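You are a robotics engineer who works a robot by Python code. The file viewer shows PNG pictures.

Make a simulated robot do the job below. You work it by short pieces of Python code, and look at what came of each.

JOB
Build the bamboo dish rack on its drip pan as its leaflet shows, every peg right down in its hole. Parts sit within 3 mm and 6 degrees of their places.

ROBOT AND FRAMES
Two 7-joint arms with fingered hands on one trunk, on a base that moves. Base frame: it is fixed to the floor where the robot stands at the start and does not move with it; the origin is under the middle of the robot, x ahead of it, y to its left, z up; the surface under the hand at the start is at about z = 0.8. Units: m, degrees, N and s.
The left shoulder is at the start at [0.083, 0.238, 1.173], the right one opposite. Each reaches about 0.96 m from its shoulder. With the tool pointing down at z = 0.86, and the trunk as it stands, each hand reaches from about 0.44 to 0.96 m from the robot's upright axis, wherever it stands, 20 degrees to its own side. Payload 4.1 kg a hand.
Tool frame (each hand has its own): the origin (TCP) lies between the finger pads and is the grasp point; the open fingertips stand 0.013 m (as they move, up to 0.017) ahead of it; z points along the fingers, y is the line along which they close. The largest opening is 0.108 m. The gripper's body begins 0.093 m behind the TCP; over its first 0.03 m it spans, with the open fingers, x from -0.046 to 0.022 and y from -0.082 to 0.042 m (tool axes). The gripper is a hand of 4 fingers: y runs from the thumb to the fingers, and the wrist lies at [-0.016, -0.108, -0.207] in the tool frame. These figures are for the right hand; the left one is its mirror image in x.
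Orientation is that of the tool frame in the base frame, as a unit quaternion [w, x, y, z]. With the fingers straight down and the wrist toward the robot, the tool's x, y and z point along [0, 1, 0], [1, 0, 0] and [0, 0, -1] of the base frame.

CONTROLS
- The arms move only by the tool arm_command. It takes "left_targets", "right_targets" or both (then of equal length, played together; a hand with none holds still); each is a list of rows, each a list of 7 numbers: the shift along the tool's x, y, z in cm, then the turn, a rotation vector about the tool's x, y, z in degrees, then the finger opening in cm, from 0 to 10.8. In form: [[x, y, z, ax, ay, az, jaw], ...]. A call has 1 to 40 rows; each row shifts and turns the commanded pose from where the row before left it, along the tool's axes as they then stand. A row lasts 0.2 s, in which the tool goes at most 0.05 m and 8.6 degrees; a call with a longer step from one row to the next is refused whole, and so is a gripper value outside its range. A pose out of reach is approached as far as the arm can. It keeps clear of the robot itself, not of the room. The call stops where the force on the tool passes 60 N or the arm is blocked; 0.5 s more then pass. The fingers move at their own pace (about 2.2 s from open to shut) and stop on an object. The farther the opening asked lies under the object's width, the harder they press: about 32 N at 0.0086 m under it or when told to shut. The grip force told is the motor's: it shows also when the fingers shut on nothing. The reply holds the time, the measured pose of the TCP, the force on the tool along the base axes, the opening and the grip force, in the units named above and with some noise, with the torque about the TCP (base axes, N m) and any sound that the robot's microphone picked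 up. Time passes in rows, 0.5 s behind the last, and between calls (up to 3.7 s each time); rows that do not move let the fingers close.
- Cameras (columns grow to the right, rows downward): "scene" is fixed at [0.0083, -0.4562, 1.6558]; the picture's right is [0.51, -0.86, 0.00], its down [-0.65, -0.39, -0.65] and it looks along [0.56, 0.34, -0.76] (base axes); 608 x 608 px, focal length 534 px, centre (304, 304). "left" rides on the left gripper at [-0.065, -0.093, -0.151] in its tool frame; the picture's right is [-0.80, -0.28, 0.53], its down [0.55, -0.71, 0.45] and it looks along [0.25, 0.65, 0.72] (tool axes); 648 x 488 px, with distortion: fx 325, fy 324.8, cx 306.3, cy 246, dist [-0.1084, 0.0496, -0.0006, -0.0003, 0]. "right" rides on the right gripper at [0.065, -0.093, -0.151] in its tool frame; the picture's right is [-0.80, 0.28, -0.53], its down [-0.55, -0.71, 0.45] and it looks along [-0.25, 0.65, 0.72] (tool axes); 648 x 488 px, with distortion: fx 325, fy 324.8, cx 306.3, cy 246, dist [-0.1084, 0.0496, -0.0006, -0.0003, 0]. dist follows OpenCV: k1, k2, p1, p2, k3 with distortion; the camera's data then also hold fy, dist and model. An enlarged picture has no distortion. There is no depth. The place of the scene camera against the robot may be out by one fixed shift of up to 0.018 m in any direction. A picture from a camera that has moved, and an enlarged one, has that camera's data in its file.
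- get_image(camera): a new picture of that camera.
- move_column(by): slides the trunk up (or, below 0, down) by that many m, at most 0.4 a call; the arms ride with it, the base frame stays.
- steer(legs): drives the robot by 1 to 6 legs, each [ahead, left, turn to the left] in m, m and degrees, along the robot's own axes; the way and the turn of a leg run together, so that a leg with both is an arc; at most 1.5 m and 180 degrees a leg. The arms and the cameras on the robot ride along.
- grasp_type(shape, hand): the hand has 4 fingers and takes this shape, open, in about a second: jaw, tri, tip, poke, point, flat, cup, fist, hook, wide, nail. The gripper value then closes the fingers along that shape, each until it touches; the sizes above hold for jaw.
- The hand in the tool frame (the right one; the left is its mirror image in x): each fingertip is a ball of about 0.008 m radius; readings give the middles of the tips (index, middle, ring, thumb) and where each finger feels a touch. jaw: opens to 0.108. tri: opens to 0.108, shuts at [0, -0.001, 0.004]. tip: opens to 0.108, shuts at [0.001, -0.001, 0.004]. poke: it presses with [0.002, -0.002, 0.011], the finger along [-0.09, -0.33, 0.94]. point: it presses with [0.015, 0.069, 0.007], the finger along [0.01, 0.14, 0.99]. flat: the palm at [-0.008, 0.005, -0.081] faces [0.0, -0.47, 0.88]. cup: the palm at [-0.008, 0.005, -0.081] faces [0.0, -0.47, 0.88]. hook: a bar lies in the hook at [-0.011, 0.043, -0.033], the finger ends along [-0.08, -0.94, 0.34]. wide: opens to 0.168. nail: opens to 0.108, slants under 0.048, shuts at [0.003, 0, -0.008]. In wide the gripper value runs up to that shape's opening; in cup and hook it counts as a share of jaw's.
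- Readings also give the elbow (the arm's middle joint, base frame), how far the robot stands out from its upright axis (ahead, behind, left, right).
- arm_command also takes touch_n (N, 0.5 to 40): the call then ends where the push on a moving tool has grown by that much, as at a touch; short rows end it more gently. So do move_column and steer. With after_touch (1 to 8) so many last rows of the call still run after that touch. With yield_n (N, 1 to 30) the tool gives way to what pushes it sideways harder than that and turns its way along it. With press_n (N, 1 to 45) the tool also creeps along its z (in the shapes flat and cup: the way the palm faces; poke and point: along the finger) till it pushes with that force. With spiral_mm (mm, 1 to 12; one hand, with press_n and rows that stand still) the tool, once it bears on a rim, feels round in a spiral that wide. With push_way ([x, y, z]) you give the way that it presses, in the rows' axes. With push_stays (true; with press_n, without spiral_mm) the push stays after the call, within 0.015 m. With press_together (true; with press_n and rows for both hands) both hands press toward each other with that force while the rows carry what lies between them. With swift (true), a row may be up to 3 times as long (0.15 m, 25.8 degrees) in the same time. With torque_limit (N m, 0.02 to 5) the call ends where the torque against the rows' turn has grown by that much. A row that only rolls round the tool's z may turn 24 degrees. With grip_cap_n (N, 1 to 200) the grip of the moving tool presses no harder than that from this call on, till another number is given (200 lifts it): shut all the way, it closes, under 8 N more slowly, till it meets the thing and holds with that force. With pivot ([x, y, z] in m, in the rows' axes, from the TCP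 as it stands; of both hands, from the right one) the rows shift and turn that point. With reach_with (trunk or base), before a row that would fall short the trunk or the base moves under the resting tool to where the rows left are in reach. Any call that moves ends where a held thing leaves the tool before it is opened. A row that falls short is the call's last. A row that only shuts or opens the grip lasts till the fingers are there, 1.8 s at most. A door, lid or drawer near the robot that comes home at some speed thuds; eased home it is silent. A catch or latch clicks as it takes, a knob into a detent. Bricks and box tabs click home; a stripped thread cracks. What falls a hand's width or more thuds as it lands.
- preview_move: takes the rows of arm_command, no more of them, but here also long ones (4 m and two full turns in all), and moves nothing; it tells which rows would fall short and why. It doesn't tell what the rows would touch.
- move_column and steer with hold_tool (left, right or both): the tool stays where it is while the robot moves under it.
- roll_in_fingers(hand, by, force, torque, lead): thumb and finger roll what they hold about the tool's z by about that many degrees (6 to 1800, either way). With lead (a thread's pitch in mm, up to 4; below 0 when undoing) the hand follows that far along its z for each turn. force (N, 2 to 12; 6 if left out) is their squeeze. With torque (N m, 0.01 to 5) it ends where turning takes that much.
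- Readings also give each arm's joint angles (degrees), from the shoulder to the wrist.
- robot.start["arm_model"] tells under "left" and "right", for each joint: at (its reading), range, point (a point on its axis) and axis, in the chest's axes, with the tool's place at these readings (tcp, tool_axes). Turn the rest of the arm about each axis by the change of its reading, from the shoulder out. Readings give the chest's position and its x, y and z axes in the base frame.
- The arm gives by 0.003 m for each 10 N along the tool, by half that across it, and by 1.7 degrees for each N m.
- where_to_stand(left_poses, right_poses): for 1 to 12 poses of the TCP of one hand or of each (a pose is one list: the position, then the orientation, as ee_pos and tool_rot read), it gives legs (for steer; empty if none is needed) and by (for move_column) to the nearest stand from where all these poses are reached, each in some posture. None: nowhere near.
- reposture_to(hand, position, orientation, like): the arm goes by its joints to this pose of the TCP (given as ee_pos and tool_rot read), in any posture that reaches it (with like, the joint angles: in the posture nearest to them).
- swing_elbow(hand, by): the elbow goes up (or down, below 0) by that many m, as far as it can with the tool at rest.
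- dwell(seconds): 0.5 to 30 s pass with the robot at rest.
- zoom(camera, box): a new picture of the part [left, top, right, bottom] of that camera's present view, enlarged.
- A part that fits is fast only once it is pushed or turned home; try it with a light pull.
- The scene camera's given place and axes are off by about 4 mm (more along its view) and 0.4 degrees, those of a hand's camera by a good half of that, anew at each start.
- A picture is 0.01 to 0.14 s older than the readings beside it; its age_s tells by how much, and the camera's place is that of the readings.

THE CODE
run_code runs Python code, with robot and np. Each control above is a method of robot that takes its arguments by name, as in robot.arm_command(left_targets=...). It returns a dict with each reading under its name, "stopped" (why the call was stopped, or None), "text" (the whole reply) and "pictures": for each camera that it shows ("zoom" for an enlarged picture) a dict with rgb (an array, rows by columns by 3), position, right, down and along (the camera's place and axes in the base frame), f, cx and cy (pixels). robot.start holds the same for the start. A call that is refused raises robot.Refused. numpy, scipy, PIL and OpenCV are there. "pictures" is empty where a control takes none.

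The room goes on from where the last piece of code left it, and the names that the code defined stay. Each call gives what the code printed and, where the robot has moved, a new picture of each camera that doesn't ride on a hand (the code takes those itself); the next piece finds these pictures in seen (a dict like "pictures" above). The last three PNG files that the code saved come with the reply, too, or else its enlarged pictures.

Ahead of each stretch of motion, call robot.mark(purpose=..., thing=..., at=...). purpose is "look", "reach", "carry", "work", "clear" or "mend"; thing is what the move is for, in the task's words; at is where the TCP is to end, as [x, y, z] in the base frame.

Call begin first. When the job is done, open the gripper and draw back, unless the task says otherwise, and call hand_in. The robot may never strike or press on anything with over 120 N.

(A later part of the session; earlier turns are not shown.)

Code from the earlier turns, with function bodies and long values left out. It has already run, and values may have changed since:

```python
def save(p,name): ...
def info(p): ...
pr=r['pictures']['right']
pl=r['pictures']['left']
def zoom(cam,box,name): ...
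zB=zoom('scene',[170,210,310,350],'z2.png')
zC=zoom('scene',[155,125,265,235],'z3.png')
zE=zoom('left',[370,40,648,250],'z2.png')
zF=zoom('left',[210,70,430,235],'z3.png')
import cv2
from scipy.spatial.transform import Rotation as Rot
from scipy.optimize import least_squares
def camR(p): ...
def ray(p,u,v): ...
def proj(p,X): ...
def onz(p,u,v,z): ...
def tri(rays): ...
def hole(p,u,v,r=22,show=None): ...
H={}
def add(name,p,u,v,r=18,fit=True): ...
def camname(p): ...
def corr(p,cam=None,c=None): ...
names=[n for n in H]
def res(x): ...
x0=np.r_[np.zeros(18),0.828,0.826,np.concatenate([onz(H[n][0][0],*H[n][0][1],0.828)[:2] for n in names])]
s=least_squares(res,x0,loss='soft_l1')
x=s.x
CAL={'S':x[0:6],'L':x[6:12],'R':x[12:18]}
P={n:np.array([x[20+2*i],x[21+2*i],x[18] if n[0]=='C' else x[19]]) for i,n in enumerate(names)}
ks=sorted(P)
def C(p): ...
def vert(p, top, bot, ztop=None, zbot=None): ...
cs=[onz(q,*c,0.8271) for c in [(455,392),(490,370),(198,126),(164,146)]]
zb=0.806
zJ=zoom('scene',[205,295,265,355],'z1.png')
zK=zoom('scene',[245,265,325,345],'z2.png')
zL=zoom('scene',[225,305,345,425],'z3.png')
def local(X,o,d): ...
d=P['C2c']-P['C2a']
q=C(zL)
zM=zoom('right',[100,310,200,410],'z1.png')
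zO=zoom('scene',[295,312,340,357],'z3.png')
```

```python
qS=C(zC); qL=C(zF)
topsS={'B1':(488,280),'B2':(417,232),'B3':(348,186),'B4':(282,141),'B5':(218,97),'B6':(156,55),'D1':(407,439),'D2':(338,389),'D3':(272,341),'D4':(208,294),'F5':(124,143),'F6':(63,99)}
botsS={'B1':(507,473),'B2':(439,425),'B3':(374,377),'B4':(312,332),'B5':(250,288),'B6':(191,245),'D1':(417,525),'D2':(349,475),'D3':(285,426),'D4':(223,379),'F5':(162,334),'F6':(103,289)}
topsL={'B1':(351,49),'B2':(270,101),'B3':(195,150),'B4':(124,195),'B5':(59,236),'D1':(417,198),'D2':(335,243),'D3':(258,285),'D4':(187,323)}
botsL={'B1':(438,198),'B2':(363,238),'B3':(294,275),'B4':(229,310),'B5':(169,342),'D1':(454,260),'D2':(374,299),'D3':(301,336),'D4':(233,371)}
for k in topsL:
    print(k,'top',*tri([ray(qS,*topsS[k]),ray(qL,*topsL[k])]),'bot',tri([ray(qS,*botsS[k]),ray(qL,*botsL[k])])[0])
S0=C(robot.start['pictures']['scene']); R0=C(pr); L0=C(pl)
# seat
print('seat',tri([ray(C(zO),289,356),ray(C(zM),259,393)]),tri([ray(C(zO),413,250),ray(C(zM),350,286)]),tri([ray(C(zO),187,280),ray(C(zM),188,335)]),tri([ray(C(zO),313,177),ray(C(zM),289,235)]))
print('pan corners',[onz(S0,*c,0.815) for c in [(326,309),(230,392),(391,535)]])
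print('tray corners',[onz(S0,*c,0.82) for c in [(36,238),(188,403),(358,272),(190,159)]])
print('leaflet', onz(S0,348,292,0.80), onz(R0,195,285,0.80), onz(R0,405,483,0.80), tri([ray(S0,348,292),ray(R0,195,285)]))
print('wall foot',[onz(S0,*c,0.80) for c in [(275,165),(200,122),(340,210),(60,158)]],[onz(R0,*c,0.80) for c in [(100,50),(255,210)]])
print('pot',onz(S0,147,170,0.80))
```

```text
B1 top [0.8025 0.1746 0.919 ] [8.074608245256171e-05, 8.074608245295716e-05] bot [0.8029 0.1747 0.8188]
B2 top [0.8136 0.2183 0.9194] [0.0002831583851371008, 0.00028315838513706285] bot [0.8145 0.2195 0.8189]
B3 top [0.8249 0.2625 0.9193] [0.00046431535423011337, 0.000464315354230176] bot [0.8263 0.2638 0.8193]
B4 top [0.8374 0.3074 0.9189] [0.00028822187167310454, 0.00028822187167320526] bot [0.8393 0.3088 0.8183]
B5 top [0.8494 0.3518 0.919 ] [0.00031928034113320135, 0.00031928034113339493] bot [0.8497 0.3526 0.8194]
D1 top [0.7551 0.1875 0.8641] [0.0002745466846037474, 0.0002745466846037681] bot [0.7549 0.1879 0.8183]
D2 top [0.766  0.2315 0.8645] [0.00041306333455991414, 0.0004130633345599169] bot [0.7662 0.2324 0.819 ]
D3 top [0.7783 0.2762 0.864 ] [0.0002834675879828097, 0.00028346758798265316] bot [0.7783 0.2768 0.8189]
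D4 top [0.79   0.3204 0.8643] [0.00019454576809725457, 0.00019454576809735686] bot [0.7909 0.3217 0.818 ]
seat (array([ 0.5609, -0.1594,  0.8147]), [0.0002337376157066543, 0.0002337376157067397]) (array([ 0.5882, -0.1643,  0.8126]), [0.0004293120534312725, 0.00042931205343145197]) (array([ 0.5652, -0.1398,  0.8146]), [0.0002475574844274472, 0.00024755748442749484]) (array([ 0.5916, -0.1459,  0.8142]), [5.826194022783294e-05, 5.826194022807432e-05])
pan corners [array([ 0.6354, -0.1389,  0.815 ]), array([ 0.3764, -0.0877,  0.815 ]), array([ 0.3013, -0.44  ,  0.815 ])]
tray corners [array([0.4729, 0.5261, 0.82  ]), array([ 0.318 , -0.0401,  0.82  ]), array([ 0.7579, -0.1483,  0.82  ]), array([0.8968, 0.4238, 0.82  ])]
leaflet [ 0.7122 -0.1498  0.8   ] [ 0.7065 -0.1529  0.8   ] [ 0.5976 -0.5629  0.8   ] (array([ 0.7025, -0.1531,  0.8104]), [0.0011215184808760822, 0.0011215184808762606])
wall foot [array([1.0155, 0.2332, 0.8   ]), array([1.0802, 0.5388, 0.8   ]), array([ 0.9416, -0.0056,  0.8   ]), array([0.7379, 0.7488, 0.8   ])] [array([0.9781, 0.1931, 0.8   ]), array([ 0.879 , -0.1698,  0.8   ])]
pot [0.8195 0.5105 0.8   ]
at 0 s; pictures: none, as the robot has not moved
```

```python
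AM=robot.start['arm_model']; ST=robot.start
def chest(st):
    A=np.array(st['chest axes'],float).T; return np.array(st['chest position'],float),A
def fk(side,qd,st=None):
    st=st or ST; m=AM[side]; R=np.eye(3); t=np.zeros(3); pts=[]
    for i in range(7):
        p=np.array(m['point'][i]); a=np.array(m['axis'][i]); a=a/np.linalg.norm(a)
        pts.append(R@p+t)
        Ri=Rot.from_rotvec(a*np.radians(qd[i]-m['at'][i])).as_matrix()
        t=t+R@(p-Ri@p); R=R@Ri
    c,A=chest(st)
    return c+A@(R@np.array(m['tcp'])+t), A@R@np.array(m['tool_axes']).T, [c+A@p for p in pts]
print(fk('left',AM['left']['at'])[:2]); print(fk('right',AM['right']['at'])[0])
def Ryaw(yaw,lean=0,pitch=0):
    a=np.radians(yaw); y=np.array([np.cos(a),np.sin(a),0]); z=np.array([0,0,-1.]); 
    return np.array([np.cross(y,z),y,z]).T@Rot.from_euler('y',lean,degrees=True).as_matrix()@Rot.from_euler('x',pitch,degrees=True).as_matrix()
def q2R(q): return Rot.from_quat([q[1],q[2],q[3],q[0]]).as_matrix()
def R2q(R): x,y,z,w=Rot.from_matrix(R).as_quat(); return [w,x,y,z]
def ik(side,p,R,q0,w=0.0005):
    rg=np.array(AM[side]['range']); mid=rg.mean(1); hw=(rg[:,1]-rg[:,0])/2
    def f(q):
        P_,R_,_=fk(side,q); return np.r_[(P_-p),0.3*Rot.from_matrix(R_.T@R).as_rotvec(),w*((q-mid)/hw)**3*3]
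    s=least_squares(f,np.clip(q0,rg[:,0]+1,rg[:,1]-1),bounds=(rg[:,0],rg[:,1])); 
    return s.x,np.linalg.norm(s.fun[:6]),np.min(np.minimum(s.x-rg[:,0],rg[:,1]-s.x))
qL0=np.array(AM['left']['at'])
T=[('R1',(0.556,0.102,0.825),-31,0),('R2a',(0.611,0.378,0.825),60,0),('R2b',(0.611,0.378,0.825),-120,0),('near',(0.404,-0.25,0.825),-12,0),('far',(0.551,-0.281,0.825),-12,0),
('C1',(0.712,0.025,0.82),-34,0),('C3',(0.555,0.306,0.82),-105,0),('C4',(0.64,0.461,0.82),-96,0),('X1',(0.50,-0.163,0.835),-102,0),('X4',(0.456,-0.368,0.835),-102,0),
('D1',(0.755,0.187,0.855),-75,0),('D4',(0.79,0.32,0.855),-72,0),('D4l',(0.79,0.32,0.855),-72,25),('D4l',(0.79,0.32,0.855),-72,-25),('B6',(0.861,0.396,0.9),-15,0),('B6',(0.861,0.396,0.9),-60,0),('P8',(0.53,-0.384,0.9),-60,0),('P7',(0.383,-0.352,0.9),-60,0),('cupT',(0.44,-0.43,0.9),-60,0),('cup',(0.36,0.14,0.9),-60,0)]
for n,p,y,l in T:
    q,e,mg=ik('left',np.array(p),Ryaw(y,l),qL0)
    w=robot.where_to_stand(left_poses=[list(p)+R2q(Ryaw(y,l))])
    print(n,y,l,q.round(0),round(e,4),round(mg),'|',w['text'][:120])
```

```text
(array([0.4686, 0.2766, 0.9959]), array([[ 0.    ,  1.    ,  0.0026],
       [ 1.    ,  0.    ,  0.0001],
       [ 0.0001,  0.0026, -1.    ]]))
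[ 0.5955 -0.2003  1.0619]
R1 -31 0 [  77.   56.  -89.  112. -130.   46. -121.] 0.0 32 | legs: []
by: 0.0
R2a 60 0 [  81.   66. -100.   97. -122.   76.  -61.] 0.0 39 | legs: []
by: 0.0
R2b -120 0 [  88.   41. -147.   40. -164.  -88. -141.] 0.0547 0 | legs: [[0.0, 0.075, 0.0], [0.0, 0.0, -15.0]]
by: 0.0
near -12 0 [ 106.   -6.  -98.   89. -119.   72.  -64.] 0.0 17 | legs: []
by: 0.0
far -12 0 [  99.   -5.  -97.   62. -116.   61.  -91.] 0.0 18 | legs: [[0.0, -0.075, 0.0]]
by: 0.0
C1 -34 0 [  84.   37.  -97.   71.  -99.   31. -153.] 0.0 19 | legs: []
by: 0.0
C3 -105 0 [ 102.   50. -147.   83. -164.  -51. -133.] 0.0284 0 | legs: []
by: 0.0
C4 -96 0 [  86.   48. -147.   38. -164.  -80. -128.] 0.0088 0 | legs: [[0.075, 0.225, 0.0]]
by: 0.0
X1 -102 0 [ 120.    3. -133.   81. -141.  -26. -106.] 0.0 14 | legs: []
by: 0.0
X4 -102 0 [ 102.   -4. -104.   72.  -90.   19. -172.] 0.0862 0 | legs: [[0.0, -0.075, 0.0], [0.0, 0.0, -15.0]]
by: 0.0
D1 -75 0 [ 100.   30. -144.   49. -159.  -50.  -94.] 0.0 3 | legs: [[0.0, 0.0, -30.0]]
by: 0.0
D4 -72 0 [  83.   29. -140.    8. -164.  -76.  -91.] 0.0009 0 | legs: [[0.075, 0.225, 0.0], [0.0, 0.0, -15.0]]
by: 0.0
D4l -72 25 [ 100.   45. -142.   60. -153.  -29. -124.] 0.0 5 | legs: [[0.0, 0.0, -15.0]]
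by: -0.1
D4l -72 -25 [  82.   29. -138.    7. -164.  -89.  -77.] 0.0717 0 | legs: [[0.075, 0.225, 0.0], [0.0, 0.0, -30.0]]
by: -0.1
B6 -15 0 [  76.   57.  -85.   53.  -90.   36. -172.] 0.071 0 | legs: [[0.075, 0.225, 0.0], [0.0, 0.0, -15.0]]
by: 0.0
B6 -60 0 [  85.   33. -142.    7. -164.  -70.  -82.] 0.0495 0 | legs: [[0.075, 0.225, 0.0], [0.0, 0.0, -30.0]]
by: 0.0
P8 -60 0 [  98.   -8.  -87.   47.  -90.   42. -162.] 0.0 10 | legs: [[0.0, -0.075, 0.0], [0.0, 0.0, -15.0]]
by: 0.0
P7 -60 0 [ 110.   -4.  -92.   79. -108.   43. -120.] 0.0 19 | legs: []
by: 0.0
cupT -60 0 [ 105.  -15.  -89.   51.  -94.   42. -146.] 0.0 8 | legs: [[0.0, -0.075, 0.0]]
by: 0.0
cup -60 0 [  78.   77.  -89.  142. -120.   39. -146.] 0.0 2 | legs: []
by: 0.0
at 0 s; pictures: scene
```

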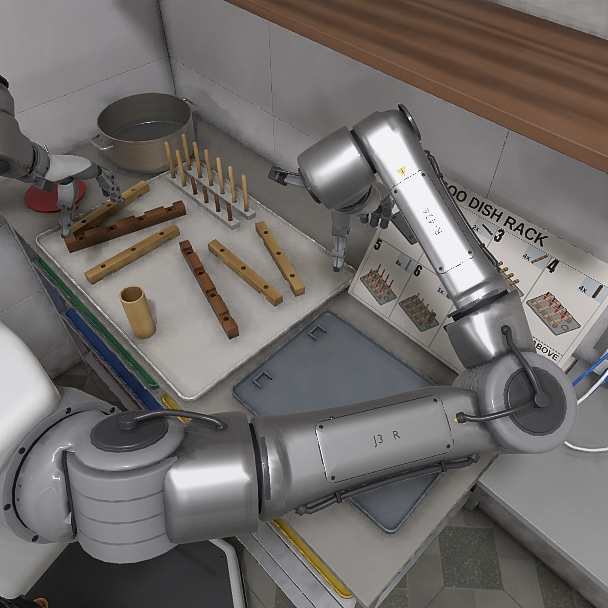

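```python
import time
def make_fk(side):
    m=AM[side]; pt=np.array(m['point']); ax=np.array(m['axis']); ax=ax/np.linalg.norm(ax,axis=1)[:,None]; at=np.array(m['at'])
    K=[np.array([[0,-a[2],a[1]],[a[2],0,-a[0]],[-a[1],a[0],0]]) for a in ax]; K2=[k@k for k in K]; I=np.eye(3)
    tcp=np.array(m['tcp']); TA=np.array(m['tool_axes']).T
    def f(q):
        R=I; t=np.zeros(3); ps=np.zeros((7,3)); as_=np.zeros((7,3)); th=np.radians(q-at)
        for i in range(7):
            ps[i]=R@pt[i]+t; as_[i]=R@ax[i]
            Ri=I+np.sin(th[i])*K[i]+(1-np.cos(th[i]))*K2[i]; t=t+R@(pt[i]-Ri@pt[i]); R=R@Ri
        return R@tcp+t,R@TA,ps,as_
    return f
FK={s:make_fk(s) for s in ('left','right')}
RG=np.array(AM['left']['range']); MID=RG.mean(1); HW=(RG[:,1]-RG[:,0])/2
def ik2(side,p,R,q0,base=(0,0,0,0),n=60,null=0.3):
    c,A=chest(ST); Rz=Rot.from_euler('z',base[2],degrees=True).as_matrix(); c=Rz@c+np.array([base[0],base[1],base[3]]); A=Rz@A
    p=A.T@(np.array(p)-c); R=A.T@R; q=np.array(q0,float)
    for it in range(n):
        P_,R_,ps,ax=FK[side](q)
        e=np.r_[p-P_,0.3*cv2.Rodrigues(R@R_.T)[0][:,0]]
        J=np.vstack([np.cross(ax,P_-ps).T,0.3*ax.T])
        u=(q-MID)/HW; W=np.diag(1/(1+30*u**12))
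        Jp=W@J.T@np.linalg.inv(J@W@J.T+1e-4*np.eye(6))
        dq=Jp@e
        if it<n-10: dq=dq+(np.eye(7)-Jp@J)@(-null*u**7)
        s=np.abs(dq).max(); 
        if s>0.3: dq*=0.3/s
        q=np.clip(q+np.degrees(dq),RG[:,0],RG[:,1])
    P_,R_,ps,ax=FK[side](q); e=np.r_[p-P_,0.3*cv2.Rodrigues(R@R_.T)[0][:,0]]
    return q,np.linalg.norm(e),np.min(np.minimum(q-RG[:,0],RG[:,1]-q)),[c+A@x for x in ps]
qR0=np.array(AM['right']['at'])
def scan(side,p,seed,base=(0,0,0,0),yaws=range(-135,136,15),lean=0):
    s=''
    for y in yaws:
        q,e,mg,_=ik2(side,p,Ryaw(y,lean),seed,base)
        s+=('%4d'%mg if e<0.001 else '   .')
    return s
locs={'R1':(0.556,0.102,0.825),'R2':(0.611,0.378,0.825),'near':(0.404,-0.25,0.825),'far':(0.551,-0.281,0.825),'C1':(0.712,0.025,0.82),'C3':(0.555,0.306,0.82),'C4':(0.64,0.461,0.82),'X1':(0.50,-0.163,0.835),'X4':(0.456,-0.368,0.835),'D1':(0.755,0.187,0.855),'D4':(0.79,0.32,0.855),'B1':(0.802,0.175,0.9),'B6':(0.861,0.396,0.9),'P8':(0.53,-0.384,0.9),'cupT':(0.44,-0.43,0.9),'cup':(0.36,0.14,0.9)}
t=time.time()
for side,seed in (('left',qL0),('left',[80,50,-60,100,65,-60,58]),('right',qR0),('right',[80,50,-60,100,65,-60,58])):
    print(side,seed); print('      '+''.join('%4d'%y for y in range(-135,136,15)))
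    for n,p in locs.items(): print('%-6s'%n+scan(side,p,seed))
print(time.time()-t)
```

```text
left [  37.04   76.88  -18.29  134.31 -115.53   88.26 -122.53]
      -135-120-105 -90 -75 -60 -45 -30 -15   0  15  30  45  60  75  90 105 120 135
R1       .   .   .   .   8  13  36  32  27  28  32  36  32  29  27  26  24  23  22
R2       .   .   .   .   .   .   .   .  21  42  33  33  36  39  33  29  26  24  22
near     9  12  15  18  27  28  24  20  17  14  10   7   4   1   .   .   .   .   .
far      .   .   .   .   .  16  25  22  18  14  10   4   .   .   .   .   .   .   .
C1       .   .   .   .   .   .   .  30  47  44  44  45  38  31  26  20   .   .   .
C3       .   .   .   .   .   .   3  22  32  28  25  28  31  32  29  27  25  24  23
C4       .   .   .   .   .   .   .   .   .  23  44  37  38  42  39  33  29  25  22
X1       .  11  13   .   4  40  38  37  32  29  25  22  18  16  13  11  10  10  11
X4       .   .   .   .   2  14  12   9   5   0   .   .   .   .   .   .   .   .   .
D1       .   .   .   .   .   .   .   .  25  50  47  47  43  36  30  24  17   .   .
D4       .   .   .   .   .   .   .   .   .  22  47  50  50  43  35  25   .   .   .
B1       .   .   .   .   .   .   .   .  12  38  53  51  43  35  28   .   .   .   .
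B6       .   .   .   .   .   .   .   .   .   .  13  31  26  12   .   .   .   .   .
P8       .   .   .   .   .   9  13  10   5   .   .   .   .   .   .   .   .   .   .
cupT     .   .   .   .   .   8   6   2   .   .   .   .   .   .   .   .   .   .   .
cup      .   .   .   5   6   1   .   .   .   .   .   0   5  10  15  19  23  26  29
left [80, 50, -60, 100, 65, -60, 58]
      -135-120-105 -90 -75 -60 -45 -30 -15   0  15  30  45  60  75  90 105 120 135
R1      36  43  37  30  25  21  19  17  16  16  16  18  15   9   0   .   1   0   .
R2      23  27  32  39  51  44  37  32  29  27  26  26  26  26  20  15   7   .   0
near    28  31  33  33  32  31  28  25  21  17  13  10   4   0   .   .   .   .   .
far      8  19  24  27  29  28  26  24  21  17  12   6   0   .   .   .   .   .   .
C1       .  30  40  51  56  57  53  51  50  43  36  31  27  24  23  19  18   .   .
C3      30  34  40  38  32  26  22  19  17  15  14  14  15  17  12   4   .   .   .
C4      13  19  25  31  40  53  53  46  41  39  37  36  37  33  27  22  18  10   6
X1      37  41  43  37  34  32  31  31  31  28  23  18  11   6   4   2   .   .   .
X4       3  11  16  18  18  17  14  11   7   2   .   .   .   .   .   .   .   .   .
D1       .   .  28  38  50  62  57  53  50  50  43  36  32  28  25  25  22   .   .
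D4       .   .   .   .  30  49  62  67  62  60  54  45  37  33  29  27  23   .   .
B1       .   .   .   .  43  54  63  63  59  52  44  38  33  30  27  22   .   .   .
B6       .   .   .   .   .   .   .  27  48  55  57  52  45  39   .   .   .   .   .
P8       .   .   9  15  17  17  15  12   8   2   .   .   .   .   .   .   .   .   .
cupT     .   1   7  11  11  10   8   4   .   .   .   .   .   .   .   .   .   .   .
cup      4   0   .   .   .   .   .   .   .   .   .   .   .   .   0   4   2   .   .
right [  63.47   59.57  -33.29  111.66 -119.19   96.28 -127.02]
      -135-120-105 -90 -75 -60 -45 -30 -15   0  15  30  45  60  75  90 105 120 135
R1      12  14  17  19  21  24  27  31  34  38  38  36  42  29   .   .   .   .   .
R2       .   .   .   .   .   .   .   .   .   .   .   .   0   .   .   .   .   .   .
near    27  26  25  22  17  12   7   2   .   1   4   8  11  10   0   .   .   .   .
far     23  24  25  26  28  31  30  27  25  26  29  31   5   .   .   .   .   .   .
C1       .   .   .   .  21  28  34  38  42  45  47  33   .   .   .   .   .   .   .
C3       .   .   .   .   .   .   .   .   4  10  14  18  20  11   .   .   .   .   .
C4       .   .   .   .   .   .   .   .   .   .   .   .   .   .   .   .   .   .   .
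X1      25  25  25  26  27  28  26  21  18  16  17  20  24  13   6   .   .   .   .
X4      24  24  25  25  22  17  13  11  13  16  19  12   .   .   .   .   .   .   .
D1       .   .   .   .   .   .   .   .   5  19  24  11   .   .   .   .   .   .   .
D4       .   .   .   .   .   .   .   .   .   .   .   .   .   .   .   .   .   .   .
B1       .   .   .   .   .   .   .   .   .   .   3   .   .   .   .   .   .   .   .
B6       .   .   .   .   .   .   .   .   .   .   .   .   .   .   .   .   .   .   .
P8      20  21  23  25  27  27  24  22  24  26  21   .   .   .   .   .   .   .   .
cupT    20  21  22  22  17  13  11  12  15  20  13   .   .   .   .   .   .   .   .
cup     23  21  18  17  17  18  19  20  23  26  27  23  22  23  26  31  24   .   .
right [80, 50, -60, 100, 65, -60, 58]
      -135-120-105 -90 -75 -60 -45 -30 -15   0  15  30  45  60  75  90 105 120 135
R1       .   .   2   7   9   8  16  20  25  30  33  32  33  34  37  42  48  45  39
R2       .   .   .   .   .   .   .   .   .   .   .   3   6   6   .   .   .   .   .
near     .   .   .   .   .   .   .   3   0   .   .   0   4   5   3   7  10  14  17
far      .   .   .   0  10  16  13  12  12  13  15  17  19  23  29  35  41  35  31
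C1       .   .   .  15  24  25  28  31  35  42  50  52  53  53  51  46  40  22   .
C3       .   .   .   .   .   .   .   0   6  12  16  20  22  24  24  23  19  11   .
C4       .   .   .   .   .   .   .   .   .   .   .   .   .   .   .   .   .   .   .
X1       .   .   .   .   .   5   7   5   4   5   5   8  10  11  14  19  24  29  34
X4       .   .   .   1   3   1   1   3   2   5   9  11  10  14  20  25  29  32  32
D1       .   .   .   .   .   .   .   .  15  22  25  28  29  26   .   .   .   .   .
D4       .   .   .   .   .   .   .   .   .   .   .   .   .   .   .   .   .   .   .
B1       .   .   .   .   .   .   .   .   .  17  22  24  22   .   .   .   .   .   .
B6       .   .   .   .   .   .   .   .   .   .   .   .   .   .   .   .   .   .   .
P8       .   .   .   9  11   8   7   7   8   9  12  14  19  25  32  37  32  28  25
cupT     .   .   .   1   .   .   .   .   0  11  15  14  11  18  24  28  32  28  26
cup      .   .   .   0   4   5   6   .  10  10   8   6   6   7   8  11  14  19  25
54.79017233848572
at 0 s; pictures: none, as the robot has not moved
```

```python
# mask of the right camera's own hand
mask=np.zeros((488,648),np.uint8)
cv2.fillPoly(mask,[np.array([(295,228),(345,195),(400,152),(440,158),(600,235),(648,235),(648,488),(555,488),(500,430),(440,335),(400,365),(335,405),(280,452),(245,440),(255,390),(305,345),(325,285),(320,255)])],1)
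CAMT={}
for side,p in (('right',pr),('left',pl)):
    Rt=q2R(ST[side+'_tool_rot']); CAMT[side]=(Rt.T@(np.array(p['position'])-ST[side+'_ee_pos']),Rt.T@camR(p))
def handcam(side,p,R):
    t,Rc=CAMT[side]; Rw=R@Rc
    return dict(position=np.array(p)+R@t,right=Rw[:,0],down=Rw[:,1],along=Rw[:,2],f=325.,fy=324.8,cx=306.3,cy=246.,dist=[-0.1084,0.0496,-0.0006,-0.0003,0.])
def segdist(p1,q1,p2,q2,n=12):
    a=p1+(q1-p1)*np.linspace(0,1,n)[:,None]; d=q2-p2; t=np.clip(((a-p2)@d)/(d@d),0,1); return np.linalg.norm(a-(p2+t[:,None]*d),axis=1).min()
u=np.array([-0.208,-0.978,0]); w=np.array([0.978,-0.208,0]); O=np.array([0.4335,-0.111,0.81])
pan=[O+a*u+b*w for a in (0,0.14,0.28) for b in (0,0.15)]+[O+0.33*u+0.075*w]
so=np.array(S0['position'])
def score(p,R,q,ps):
    caps=[(ps[1],ps[2],0.065),(ps[2],ps[3],0.07),(ps[3],ps[5],0.06),(ps[5],p,0.06)]
    occ=min(segdist(a,b,X,so)-r for a,b,r in caps for X in pan)
    uv=proj(handcam('right',p,R),pan); vis=[(10<a<638 and 10<b<478 and not mask[int(b),int(a)]) for a,b in uv]
    return occ,sum(vis),uv
best=[]
for x_ in (0.2,0.27,0.34):
  for y_ in (-0.62,-0.68):
    for z_ in (0.95,1.02):
      for yaw in (0,15,30,45):
        for pitch in (0,-20):
          p=np.array([x_,y_,z_]); R=Ryaw(yaw,0,pitch)
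          uv=proj(handcam('right',p,R),pan); nv=sum([(10<a<638 and 10<b<478 and not mask[int(b),int(a)]) for a,b in uv])
          if nv<6: continue
          for seed in ([0,50,0,120,-110,80,-120],):
            q,e,mg,ps=ik2('right',p,R,seed,null=0.1)
            if e>0.001: continue
            occ,nv,uv=score(p,R,q,ps); best.append((round(occ,3),nv,round(mg),x_,y_,z_,yaw,pitch,q.round(0),ps[3].round(2),ps[5].round(2)))
best.sort(key=lambda b:-b[0])
for b in best[:25]: print(b)
```

```text
at 0 s; pictures: none, as the robot has not moved
```

```python
cands=[]
for x_ in (0.2,0.28,0.36,0.44):
  for y_ in (-0.60,-0.66):
    for z_ in (0.95,1.02,1.1):
      for yaw in range(-30,91,15):
        for pitch in (0,-20,20,40):
         for lean in (0,-20,20):
          p=np.array([x_,y_,z_]); R=Ryaw(yaw,lean,pitch)
          uv=proj(handcam('right',p,R),pan); nv=sum([(10<a<638 and 10<b<478 and not mask[int(b),int(a)]) for a,b in uv])
          if nv>=7: cands.append((x_,y_,z_,yaw,lean,pitch))
print(len(cands)); 
import collections
print(collections.Counter([c[3:] for c in cands]).most_common(40))
print(Ryaw(0,0,20)[:,2],Ryaw(0,20,0)[:,2])
```

```text
453
[((45, 0, -20), 23), ((60, -20, -20), 23), ((30, 20, 0), 22), ((75, -20, -20), 20), ((60, 0, -20), 19), ((45, 20, -20), 19), ((30, 20, -20), 18), ((45, 0, 0), 18), ((15, 20, 0), 17), ((45, -20, -20), 17), ((30, 0, -20), 16), ((15, 20, 20), 15), ((30, 20, 20), 15), ((45, 20, 0), 14), ((75, -20, 0), 13), ((60, -20, 0), 12), ((60, 0, 0), 12), ((90, -20, -20), 12), ((30, 0, 0), 11), ((45, 20, 20), 11), ((75, 0, -20), 11), ((60, 20, -20), 11), ((15, 20, -20), 9), ((0, 20, 20), 9), ((30, -20, -20), 8), ((75, 0, 0), 6), ((90, -20, 0), 6), ((0, 20, 0), 5), ((15, 0, 0), 5), ((-15, 20, 40), 5), ((0, 20, 40), 5), ((90, -20, 20), 5),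 ((60, 20, 0), 5), ((45, -20, 0), 4), ((-30, 20, 40), 4), ((90, 0, -20), 4), ((75, 20, -20), 4), ((15, 0, -20), 3), ((60, 0, 20), 3), ((60, 20, 20), 3)]
[-0.342   0.     -0.9397] [ 0.      0.342  -0.9397]
at 0 s; pictures: none, as the robot has not moved
```

```python
best=[]
for c in cands:
    x_,y_,z_,yaw,lean,pitch=c
    if yaw>60 or z_>1.05: continue
    p=np.array([x_,y_,z_]); R=Ryaw(yaw,lean,pitch)
    for seed in ([-20,60,0,120,-110,60,-120],[20,60,-20,120,-110,60,-120]):
        q,e,mg,ps=ik2('right',p,R,seed,null=0.1,n=30)
        if e>0.001 or mg<5: continue
        occ,nv,uv=score(p,R,q,ps); best.append((round(occ,3),round(mg),c,q.round(0),ps[3].round(2),ps[5].round(2)))
best.sort(key=lambda b:-b[0])
print(len(best))
for b in best[:30]: print(b)
```

```text
0
at 0 s; pictures: none, as the robot has not moved
```

```python
c0,A0=chest(ST)
def fkb(side,q):
    P_,R_,ps,ax=FK[side](np.array(q,float)); return c0+A0@P_,A0@R_,[c0+A0@x for x in ps]
rng=np.random.default_rng(0); out=[]; t=time.time()
while time.time()-t<60:
    q=rng.uniform([-50,20,-90,70,-150,-20,-160],[60,130,60,135,-20,105,-20])
    p,R,ps=fkb('right',q)
    if not(0.1<p[0]<0.5 and -0.8<p[1]<-0.56 and 0.92<p[2]<1.15) : continue
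    if ps[3][1]<-0.72 or ps[5][1]<-0.82 or ps[5][2]<0.95: continue
    uv=proj(handcam('right',p,R),pan); nv=sum([(10<a<638 and 10<b<478 and not mask[int(b),int(a)]) for a,b in uv])
    if nv<7 or (np.array(pan[0])-handcam('right',p,R)['position'])@handcam('right',p,R)['along']<0: continue
    occ,nv,uv=score(p,R,q,ps); out.append((round(occ,3),q.round(0),p.round(2),R[:,2].round(2),R[:,1].round(2),ps[3].round(2),ps[5].round(2)))
out.sort(key=lambda b:-b[0]); print(len(out))
for b in out[:25]: print(*b)
```

```text
76
0.117 [-48.  38.  48. 109. -35.  39. -54.] [ 0.31 -0.67  1.08] [ 0.83 -0.22  0.52] [ 0.56  0.46 -0.69] [-0.19 -0.47  0.98] [ 0.07 -0.66  1.05]
0.117 [-48.  48.  59.  74. -35.  88. -47.] [ 0.19 -0.75  1.06] [0.95 0.01 0.31] [ 0.21  0.7  -0.68] [-0.17 -0.51  1.03] [-0.03 -0.81  1.08]
0.117 [-50.  85.  35.  71. -36.  90. -81.] [ 0.36 -0.65  1.04] [ 0.65  0.75 -0.11] [-0.29  0.11 -0.95] [-0.03 -0.61  1.18] [ 0.25 -0.8   1.18]
0.116 [-45.  52.  56.  87. -37.  78. -40.] [ 0.29 -0.69  1.09] [0.95 0.12 0.29] [ 0.14  0.68 -0.72] [-0.14 -0.53  1.03] [ 0.07 -0.77  1.12]
0.116 [-44.  66.  28.  73. -26.  87. -39.] [ 0.32 -0.66  0.96] [ 0.96  0.29 -0.02] [-0.27  0.85 -0.45] [-0.09 -0.58  1.08] [ 0.15 -0.81  1.03]
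0.116 [-45.  60.  58.  83. -58.  59. -24.] [ 0.34 -0.79  1.09] [ 0.96 -0.27  0.09] [ 0.22  0.47 -0.85] [-0.12 -0.57  1.07] [ 0.12 -0.77  1.17]
0.116 [ -47.   60.   50.   79.  -51.  101. -146.] [ 0.21 -0.6   1.02] [ 0.09  0.99 -0.12] [ 0.61 -0.15 -0.78] [-0.13 -0.56  1.07] [ 0.11 -0.79  1.12]
0.115 [-42.  33.  41. 106. -38.  41. -54.] [ 0.33 -0.65  1.01] [ 0.83 -0.24  0.5 ] [ 0.54  0.55 -0.63] [-0.17 -0.44  0.94] [ 0.1  -0.64  0.99]
0.115 [-37.  42.  49.  85. -35.  77. -44.] [ 0.29 -0.68  1.02] [0.91 0.   0.42] [ 0.25  0.79 -0.56] [-0.13 -0.49  0.96] [ 0.07 -0.76  1.01]
0.115 [ -39.   48.   51.   77.  -55.   98. -150.] [ 0.21 -0.61  0.97] [ 0.24  0.97 -0.04] [ 0.73 -0.2  -0.66] [-0.12 -0.52  0.99] [ 0.07 -0.79  1.03]
0.115 [-39.  42.  48.  89. -50.  51. -32.] [ 0.32 -0.75  0.98] [ 0.9  -0.36  0.24] [ 0.43  0.62 -0.66] [-0.14 -0.49  0.96] [ 0.09 -0.73  1.02]
0.115 [-40.  38.  52.  81. -42.  59. -41.] [ 0.25 -0.79  0.97] [ 0.86 -0.42  0.29] [ 0.51  0.61 -0.61] [-0.15 -0.47  0.96] [ 0.01 -0.76  0.98]
0.114 [ -36.   60.   57.   71.  -79.  100. -132.] [ 0.25 -0.69  0.97] [ 0.35  0.85 -0.38] [ 0.31 -0.49 -0.81] [-0.08 -0.57  1.04] [ 0.13 -0.81  1.13]
0.113 [-32.  46.  39.  85. -22.  59. -72.] [ 0.36 -0.71  1.06] [ 0.74 -0.02  0.67] [ 0.56  0.56 -0.61] [-0.09 -0.52  0.95] [ 0.14 -0.76  0.99]
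0.113 [ -46.   85.   55.   76.  -64.   94. -126.] [ 0.35 -0.64  1.1 ] [ 0.13  0.83 -0.54] [ 0.35 -0.55 -0.76] [-0.02 -0.61  1.19] [ 0.27 -0.75  1.29]
0.112 [-38.  69.  43.  87. -36.  82. -24.] [ 0.39 -0.6   1.09] [0.93 0.37 0.01] [-0.29  0.74 -0.61] [-0.06 -0.59  1.09] [ 0.23 -0.75  1.17]
0.112 [-28.  48.  31.  91. -37.  47. -52.] [ 0.45 -0.66  1.  ] [ 0.9  -0.07  0.44] [ 0.37  0.66 -0.66] [-0.07 -0.53  0.95] [ 0.22 -0.7   0.99]
0.112 [-28.  57.  50.  74. -36.  99. -32.] [ 0.32 -0.66  1.1 ] [0.87 0.36 0.33] [-0.12  0.81 -0.57] [-0.05 -0.57  1.  ] [ 0.15 -0.81  1.1 ]
0.112 [-26.  48.  32.  95. -30.  56. -77.] [ 0.43 -0.6   1.07] [0.69 0.27 0.67] [ 0.49  0.51 -0.71] [-0.06 -0.53  0.95] [ 0.22 -0.69  1.01]
0.111 [-21.  40.  44.  90. -59.  65. -22.] [ 0.43 -0.64  0.98] [ 0.96 -0.09  0.26] [ 0.22  0.8  -0.55] [-0.04 -0.5   0.91] [ 0.2 -0.7  1. ]
0.11 [-18.  42.  45.  81. -47.  75. -46.] [ 0.41 -0.66  1.03] [0.85 0.09 0.52] [ 0.3   0.72 -0.62] [-0.02 -0.51  0.91] [ 0.2  -0.75  1.  ]
0.11 [-18.  51.  54.  75. -58. 105. -33.] [ 0.35 -0.64  1.03] [0.89 0.42 0.18] [-0.18  0.68 -0.71] [-0.01 -0.55  0.96] [ 0.18 -0.79  1.08]
0.11 [ -20.   69.   51.   79.  -89.  104. -121.] [ 0.36 -0.64  1.02] [ 0.22  0.81 -0.54] [ 0.34 -0.58 -0.74] [ 0.01 -0.6   1.06] [ 0.27 -0.75  1.21]
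0.109 [-34.  57.  40.  75. -26. 103. -71.] [ 0.28 -0.62  1.07] [0.6  0.59 0.55] [ 0.03  0.67 -0.75] [-0.08 -0.56  1.01] [ 0.14 -0.81  1.05]
0.109 [-17.  41.  35.  84. -41.  68. -48.] [ 0.45 -0.62  1.01] [0.83 0.08 0.55] [ 0.27  0.8  -0.54] [-0.01 -0.5   0.9 ] [ 0.24 -0.71  0.97]
at 0 s; pictures: none, as the robot has not moved
```

```python
from scipy.optimize import minimize
dt=cv2.distanceTransform((1-mask).astype(np.uint8),cv2.DIST_L2,5)-cv2.distanceTransform(mask,cv2.DIST_L2,5)
def cost(q,verbose=False):
    p,R,ps=fkb('right',q); occ,nv,uv=score(p,R,q,ps); c=0
    c+=np.sum(((q-qR0)/100)**2)*0.3
    c+=(max(0,0.015-occ)*60)**2
    for a,b in uv:
        c+=(max(0,25-a)/30)**2+(max(0,a-620)/30)**2+(max(0,25-b)/30)**2+(max(0,b-460)/30)**2
        aa,bb=np.clip(a,0,647),np.clip(b,0,487); dd=cv2.getRectSubPix(dt,(1,1),(float(aa),float(bb)))[0,0]; c+=(max(0,15-dd)/30)**2
    c+=(max(0,p[1]+0.62)*40)**2+(max(0,p[0]-0.42)*40)**2+(max(0,0.93-p[2])*40)**2+(max(0,-0.78-ps[5][1])*30)**2
    c+=np.sum((np.maximum(0,np.abs(q-MID)-HW+12)/5)**2)
    c+=0.5*(1+R[2,2])**2
    if verbose: print(round(c,3),q.round(0),'tcp',p.round(3),'z',R[:,2].round(2),'y',R[:,1].round(2),'elb',ps[3].round(2),'wr',ps[5].round(2),'occ',round(occ,3),nv,'cam',handcam('right',p,R)['position'].round(2))
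    return c
sols=[]
for s0 in ([-20,69,51,79,-89,104,-121],[0,60,20,100,-90,80,-120],[-18,42,45,81,-47,75,-46],[0,40,20,110,-70,70,-90]):
    s=minimize(cost,np.array(s0,float),method='Powell',options=dict(maxfev=2500,xtol=0.3,ftol=1e-3)); cost(s.x,True); sols.append(s.x)
```

```text
0.438 [  -6.   77.   45.   79.  -90.  103. -141.] tcp [ 0.42 -0.62  1.11] z [ 0.04  0.67 -0.74] y [ 0.72 -0.53 -0.45] elb [ 0.07 -0.62  1.1 ] wr [ 0.32 -0.71  1.3 ] occ 0.085 7 cam [ 0.39 -0.64  1.3 ]
0.458 [ -10.   83.   34.   74.  -81.   99. -143.] tcp [ 0.42  -0.62   1.073] z [-0.07  0.72 -0.69] y [ 0.66 -0.49 -0.58] elb [ 0.07 -0.62  1.14] wr [ 0.35 -0.72  1.27] occ 0.083 7 cam [ 0.42 -0.65  1.26]
1.309 [-29.  62.  35.  76. -49.  82.   1.] tcp [ 0.393 -0.667  0.958] z [ 0.94  0.08 -0.33] y [-0.18  0.94 -0.28] elb [-0.04 -0.58  1.03] wr [ 0.22 -0.78  1.07] occ 0.113 7 cam [ 0.25 -0.79  0.98]
0.696 [ -37.   97.   40.   72.  -65.   88. -132.] tcp [ 0.42  -0.623  1.096] z [-0.01  0.73 -0.68] y [ 0.44 -0.61 -0.66] elb [ 0.05 -0.62  1.24] wr [ 0.36 -0.71  1.3 ] occ 0.074 7 cam [ 0.44 -0.66  1.28]
at 0 s; pictures: none, as the robot has not moved
```

```python
nw=np.array([np.cos(np.radians(-15)),np.sin(np.radians(-15)),0]); pw=np.array([0.978,0.193,0.8])
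def onplane(p,u_,v_,n,x0):
    o,d=ray(p,u_,v_); return o+d*((x0-o)@n)/(d@n)
js=[onplane(R0,*c,nw,pw) for c in [(522,2),(646,148)]]; print(js)
zs=js[0][2]
print('shelf front',[onz(S0,*c,zs) for c in [(230,0),(608,177)]])
def cost2(q,verbose=False):
    p,R,ps=fkb('right',q); cam=handcam('right',p,R)['position']
    return cost(q,verbose)+ (np.linalg.norm(cam-np.array([0.42,-0.62,1.06]))*6)**2
for s0 in ([-6,77,45,79,-90,103,-141],[-10,55,45,80,-85,100,-135],[-18,42,45,81,-47,75,-46],[-28,48,31,91,-37,47,-52]):
    s=minimize(cost2,np.array(s0,float),method='Powell',options=dict(maxfev=3000,xtol=0.3,ftol=1e-4)); print(round(cost2(s.x,True),3)); sols.append(s.x)
```

```text
[array([ 0.8647, -0.23  ,  1.2131]), array([ 0.8221, -0.3888,  1.2137])]
shelf front [array([0.9648, 0.294 , 1.2131]), array([ 0.7361, -0.5021,  1.2131])]
0.503 [  -6.   59.   38.   71.  -93.   98. -150.] tcp [ 0.421 -0.618  0.93 ] z [ 0.04  0.85 -0.53] y [ 0.68 -0.41 -0.6 ] elb [ 0.07 -0.58  0.99] wr [ 0.33 -0.75  1.1 ] occ 0.106 7 cam [ 0.4  -0.69  1.1 ]
0.753
0.505 [  -8.   62.   35.   71.  -89.   95. -146.] tcp [ 0.421 -0.618  0.93 ] z [ 0.04  0.85 -0.52] y [ 0.63 -0.43 -0.65] elb [ 0.06 -0.59  1.01] wr [ 0.33 -0.75  1.1 ] occ 0.106 7 cam [ 0.41 -0.69  1.1 ]
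0.758
1.427 [-18.  78.  23.  74. -49.  90.  43.] tcp [ 0.424 -0.618  0.988] z [ 0.59  0.15 -0.79] y [-0.17  0.98  0.07] elb [ 0.03 -0.62  1.1 ] wr [ 0.33 -0.75  1.16] occ 0.104 7 cam [ 0.3  -0.74  1.06]
2.448
1.606 [ -7. 112. -37.  85. -16.  57.  53.] tcp [ 0.422 -0.623  0.929] z [ 0.15 -0.12 -0.98] y [ 0.27  0.96 -0.08] elb [ 0.09 -0.6   1.29] wr [ 0.38 -0.71  1.14] occ 0.031 7 cam [ 0.31 -0.68  1.07]
2.133
at 0 s; pictures: none, as the robot has not moved
```

```python
zz=zoom('scene',[400,0,608,208],'z1.png')
js=[onplane(S0,*c,nw,pw) for c in [(520,0),(608,38)]]; print(js)
zs=js[0][2]
f=[onz(S0,*c,zs-0.025) for c in [(230,0),(608,177)]]; print('front',f,[(a-pw)@nw for a in f])
print('leaflet top',tri([ray(R0,365,108),ray(S0,385,150)]))
qP=np.array([-6,59,38,71,-93,98,-150.])
for s in np.linspace(0,1,11):
    p,R,ps=fkb('right',qR0+(qP-qR0)*s); print(round(s,1),p.round(3),R[:,2].round(2),'elb',ps[3].round(2),'wr',ps[5].round(2))
```

```text
[array([ 0.8449, -0.3036,  1.3626]), array([ 0.8111, -0.4299,  1.3521])]
front [array([0.6905, 0.0776, 1.3376]), array([ 0.5276, -0.4895,  1.3376])] [np.float64(-0.24781517357137017), np.float64(-0.25838843519886473)]
leaflet top (array([ 0.7663, -0.171 ,  1.1114]), [0.011063164096644635, 0.011063164096644706])
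0.0 [ 0.596 -0.2    1.062] [ 0.  0. -1.] elb [ 0.37 -0.5   1.15] wr [ 0.49 -0.22  1.27]
0.1 [ 0.598 -0.228  1.047] [-0.08  0.1  -0.99] elb [ 0.35 -0.51  1.12] wr [ 0.51 -0.26  1.26]
0.2 [ 0.598 -0.259  1.032] [-0.15  0.2  -0.97] elb [ 0.33 -0.53  1.09] wr [ 0.52 -0.3   1.25]
0.3 [ 0.595 -0.295  1.016] [-0.2   0.31 -0.93] elb [ 0.3  -0.54  1.07] wr [ 0.53 -0.36  1.23]
0.4 [ 0.587 -0.335  0.999] [-0.23  0.41 -0.88] elb [ 0.28 -0.55  1.04] wr [ 0.53 -0.41  1.21]
0.5 [ 0.574 -0.378  0.982] [-0.24  0.51 -0.82] elb [ 0.24 -0.55  1.03] wr [ 0.52 -0.47  1.19]
0.6 [ 0.555 -0.424  0.965] [-0.23  0.61 -0.76] elb [ 0.21 -0.56  1.01] wr [ 0.5  -0.53  1.17]
0.7 [ 0.53  -0.471  0.95 ] [-0.19  0.69 -0.7 ] elb [ 0.18 -0.57  1.  ] wr [ 0.47 -0.59  1.14]
0.8 [ 0.499 -0.52   0.938] [-0.14  0.76 -0.64] elb [ 0.14 -0.57  0.99] wr [ 0.43 -0.65  1.12]
0.9 [ 0.462 -0.568  0.929] [-0.06  0.81 -0.58] elb [ 0.1  -0.58  0.99] wr [ 0.39 -0.7   1.1 ]
1.0 [ 0.418 -0.616  0.924] [ 0.02  0.85 -0.53] elb [ 0.06 -0.58  0.99] wr [ 0.33 -0.75  1.09]
at 0 s; pictures: z1.png
```

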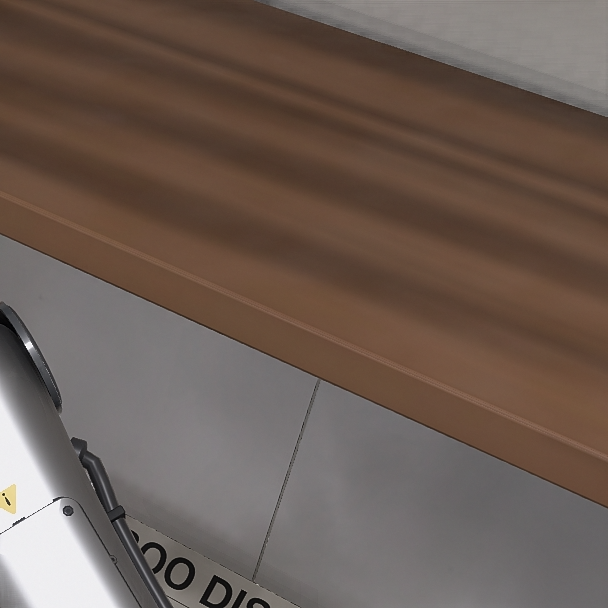

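```python
pP,RP,_=fkb('right',qP); pP=np.array([0.42,-0.62,0.94])
robot.mark(purpose='look',thing='leaflet and drip pan',at=pP.tolist())
r=robot.reposture_to(hand='right',position=pP.tolist(),orientation=R2q(RP),like=qP.tolist())
print(r['text']); LAST=r
r=robot.get_image(camera='right'); pr=r['pictures']['right']; save(pr,'r0.png')
```

```text
time: 3.5
left_ee_pos: [0.4724, 0.2762, 0.9929]
left_tool_rot: [0.0, 0.707, 0.707, -0.001]
left_contact_force: [0.4, -0.3, 0.4]
left_wrist_torque: [0.0, 0.02, -0.01]
left_gripper_width: 0.1076
left_finger_force: 0.1
left_shape: jaw
left_fingertips: [[-0.0089, 0.0613, 0.0047], [0.0098, 0.0612, 0.0043], [0.0276, 0.0619, -0.0002], [0.0073, -0.0609, 0.0017]]
left_joint angles: [37.3, 76.7, -18.4, 134.0, -115.4, 88.4, -122.7]
left_elbow: [0.2318, 0.5921, 1.1324]
right_ee_pos: [0.4183, -0.6197, 0.9401]
right_tool_rot: [-0.446, 0.817, 0.313, 0.187]
right_contact_force: [0.5, 0.3, -0.3]
right_wrist_torque: [-0.01, -0.02, -0.02]
right_gripper_width: 0.1078
right_finger_force: 0.1
right_shape: jaw
right_fingertips: [[0.0086, 0.0616, 0.004], [-0.0094, 0.0621, 0.0041], [-0.0282, 0.0619, 0.0005], [-0.0074, -0.0615, 0.0021]]
right_joint angles: [-7.5, 62.5, 36.3, 70.5, -88.6, 96.4, -149.2]
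right_elbow: [0.0531, -0.5876, 1.0052]
trunk travel left (down, up): [-0.675, 0.265]
robot x, y, heading: [0.0018, 0.0013, -0.1]
stands out: [0.554, 0.289, 0.667, 0.862]
chest position: [0.0026, -0.0014, 1.1674]
chest axes: [[1.0, -0.0001, -0.0022], [0.0001, 1.0, 0.0009], [0.0022, -0.0009, 1.0]]
at 3 s; pictures: scene, r0.png
```

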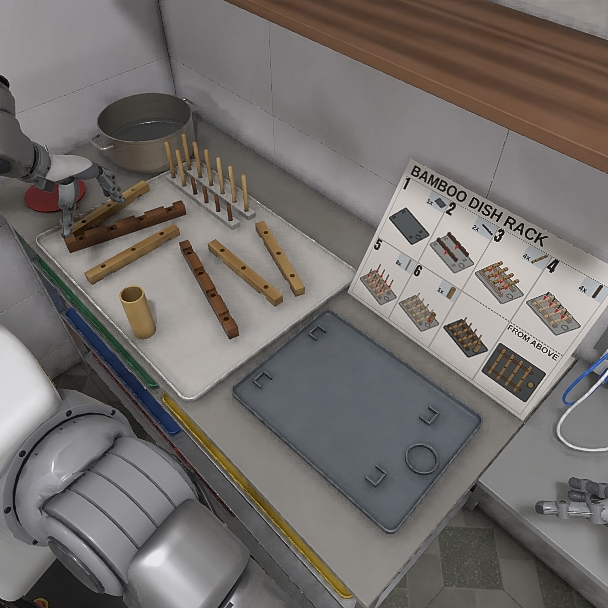

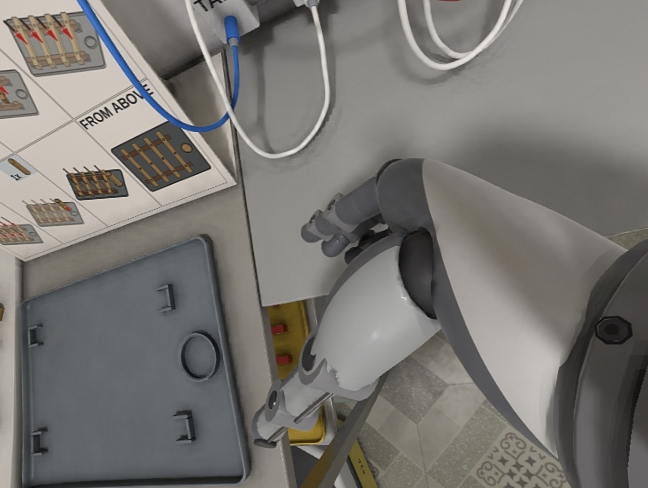

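```python
z1=zoom('scene',[385,165,500,280],'z1.png')
z2=zoom('scene',[465,220,565,320],'z2.png')
z3=zoom('scene',[435,295,560,420],'z3.png')
```

```text
at 3 s; pictures: z1.png, z2.png, z3.png
```

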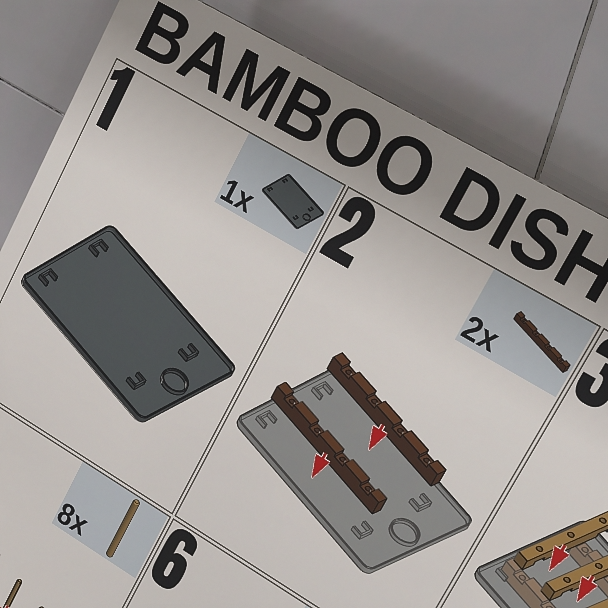

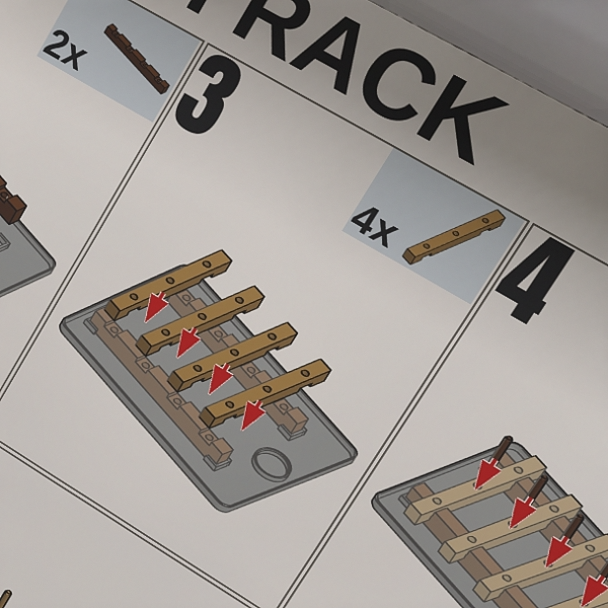

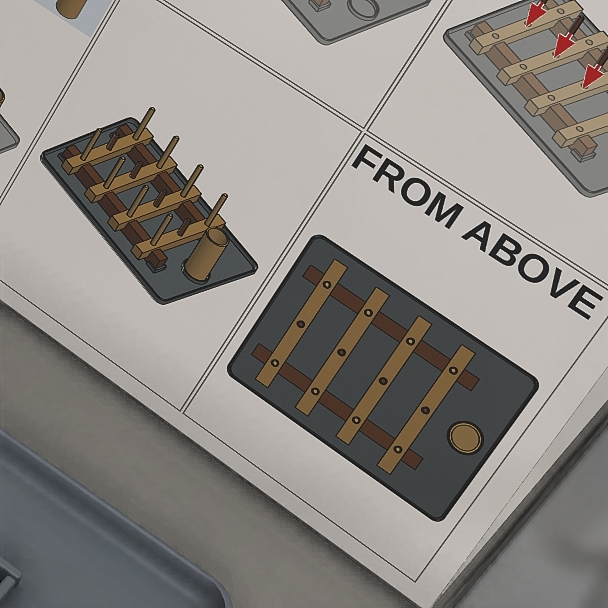

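```python
sA=zoom('scene',[235,355,295,415],'z1.png')
sB=zoom('scene',[400,390,460,450],'z2.png')
sC=zoom('scene',[355,415,455,515],'z3.png')
```

```text
at 3 s; pictures: z1.png, z2.png, z3.png
```

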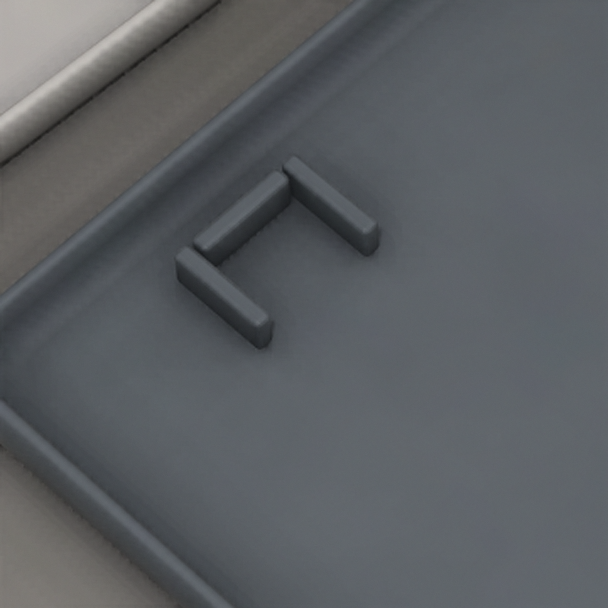

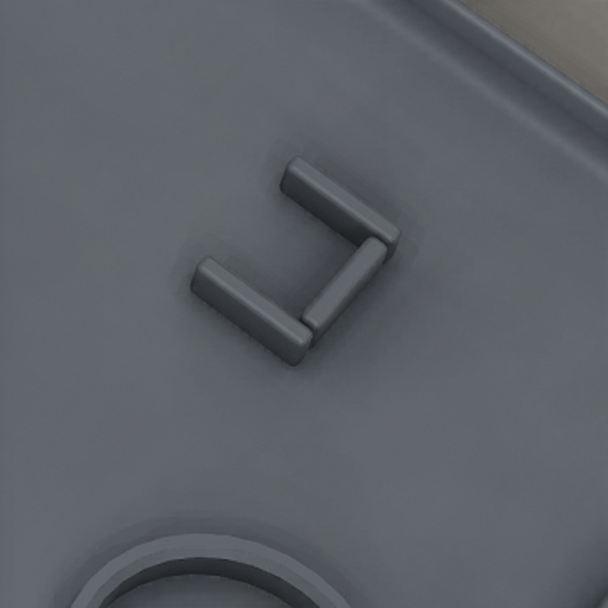

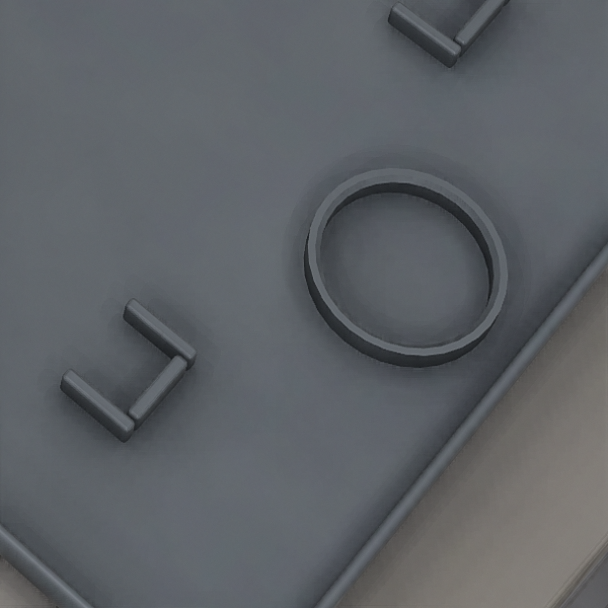

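```python
sD=zoom('scene',[347,445,407,505],'z0.png')
rA=zoom('right',[140,270,260,390],'z1.png')
rB=zoom('right',[130,375,250,465],'z2.png')
rC=zoom('right',[0,310,160,470],'z3.png')
```

```text
at 3 s; pictures: z1.png, z2.png, z3.png
```

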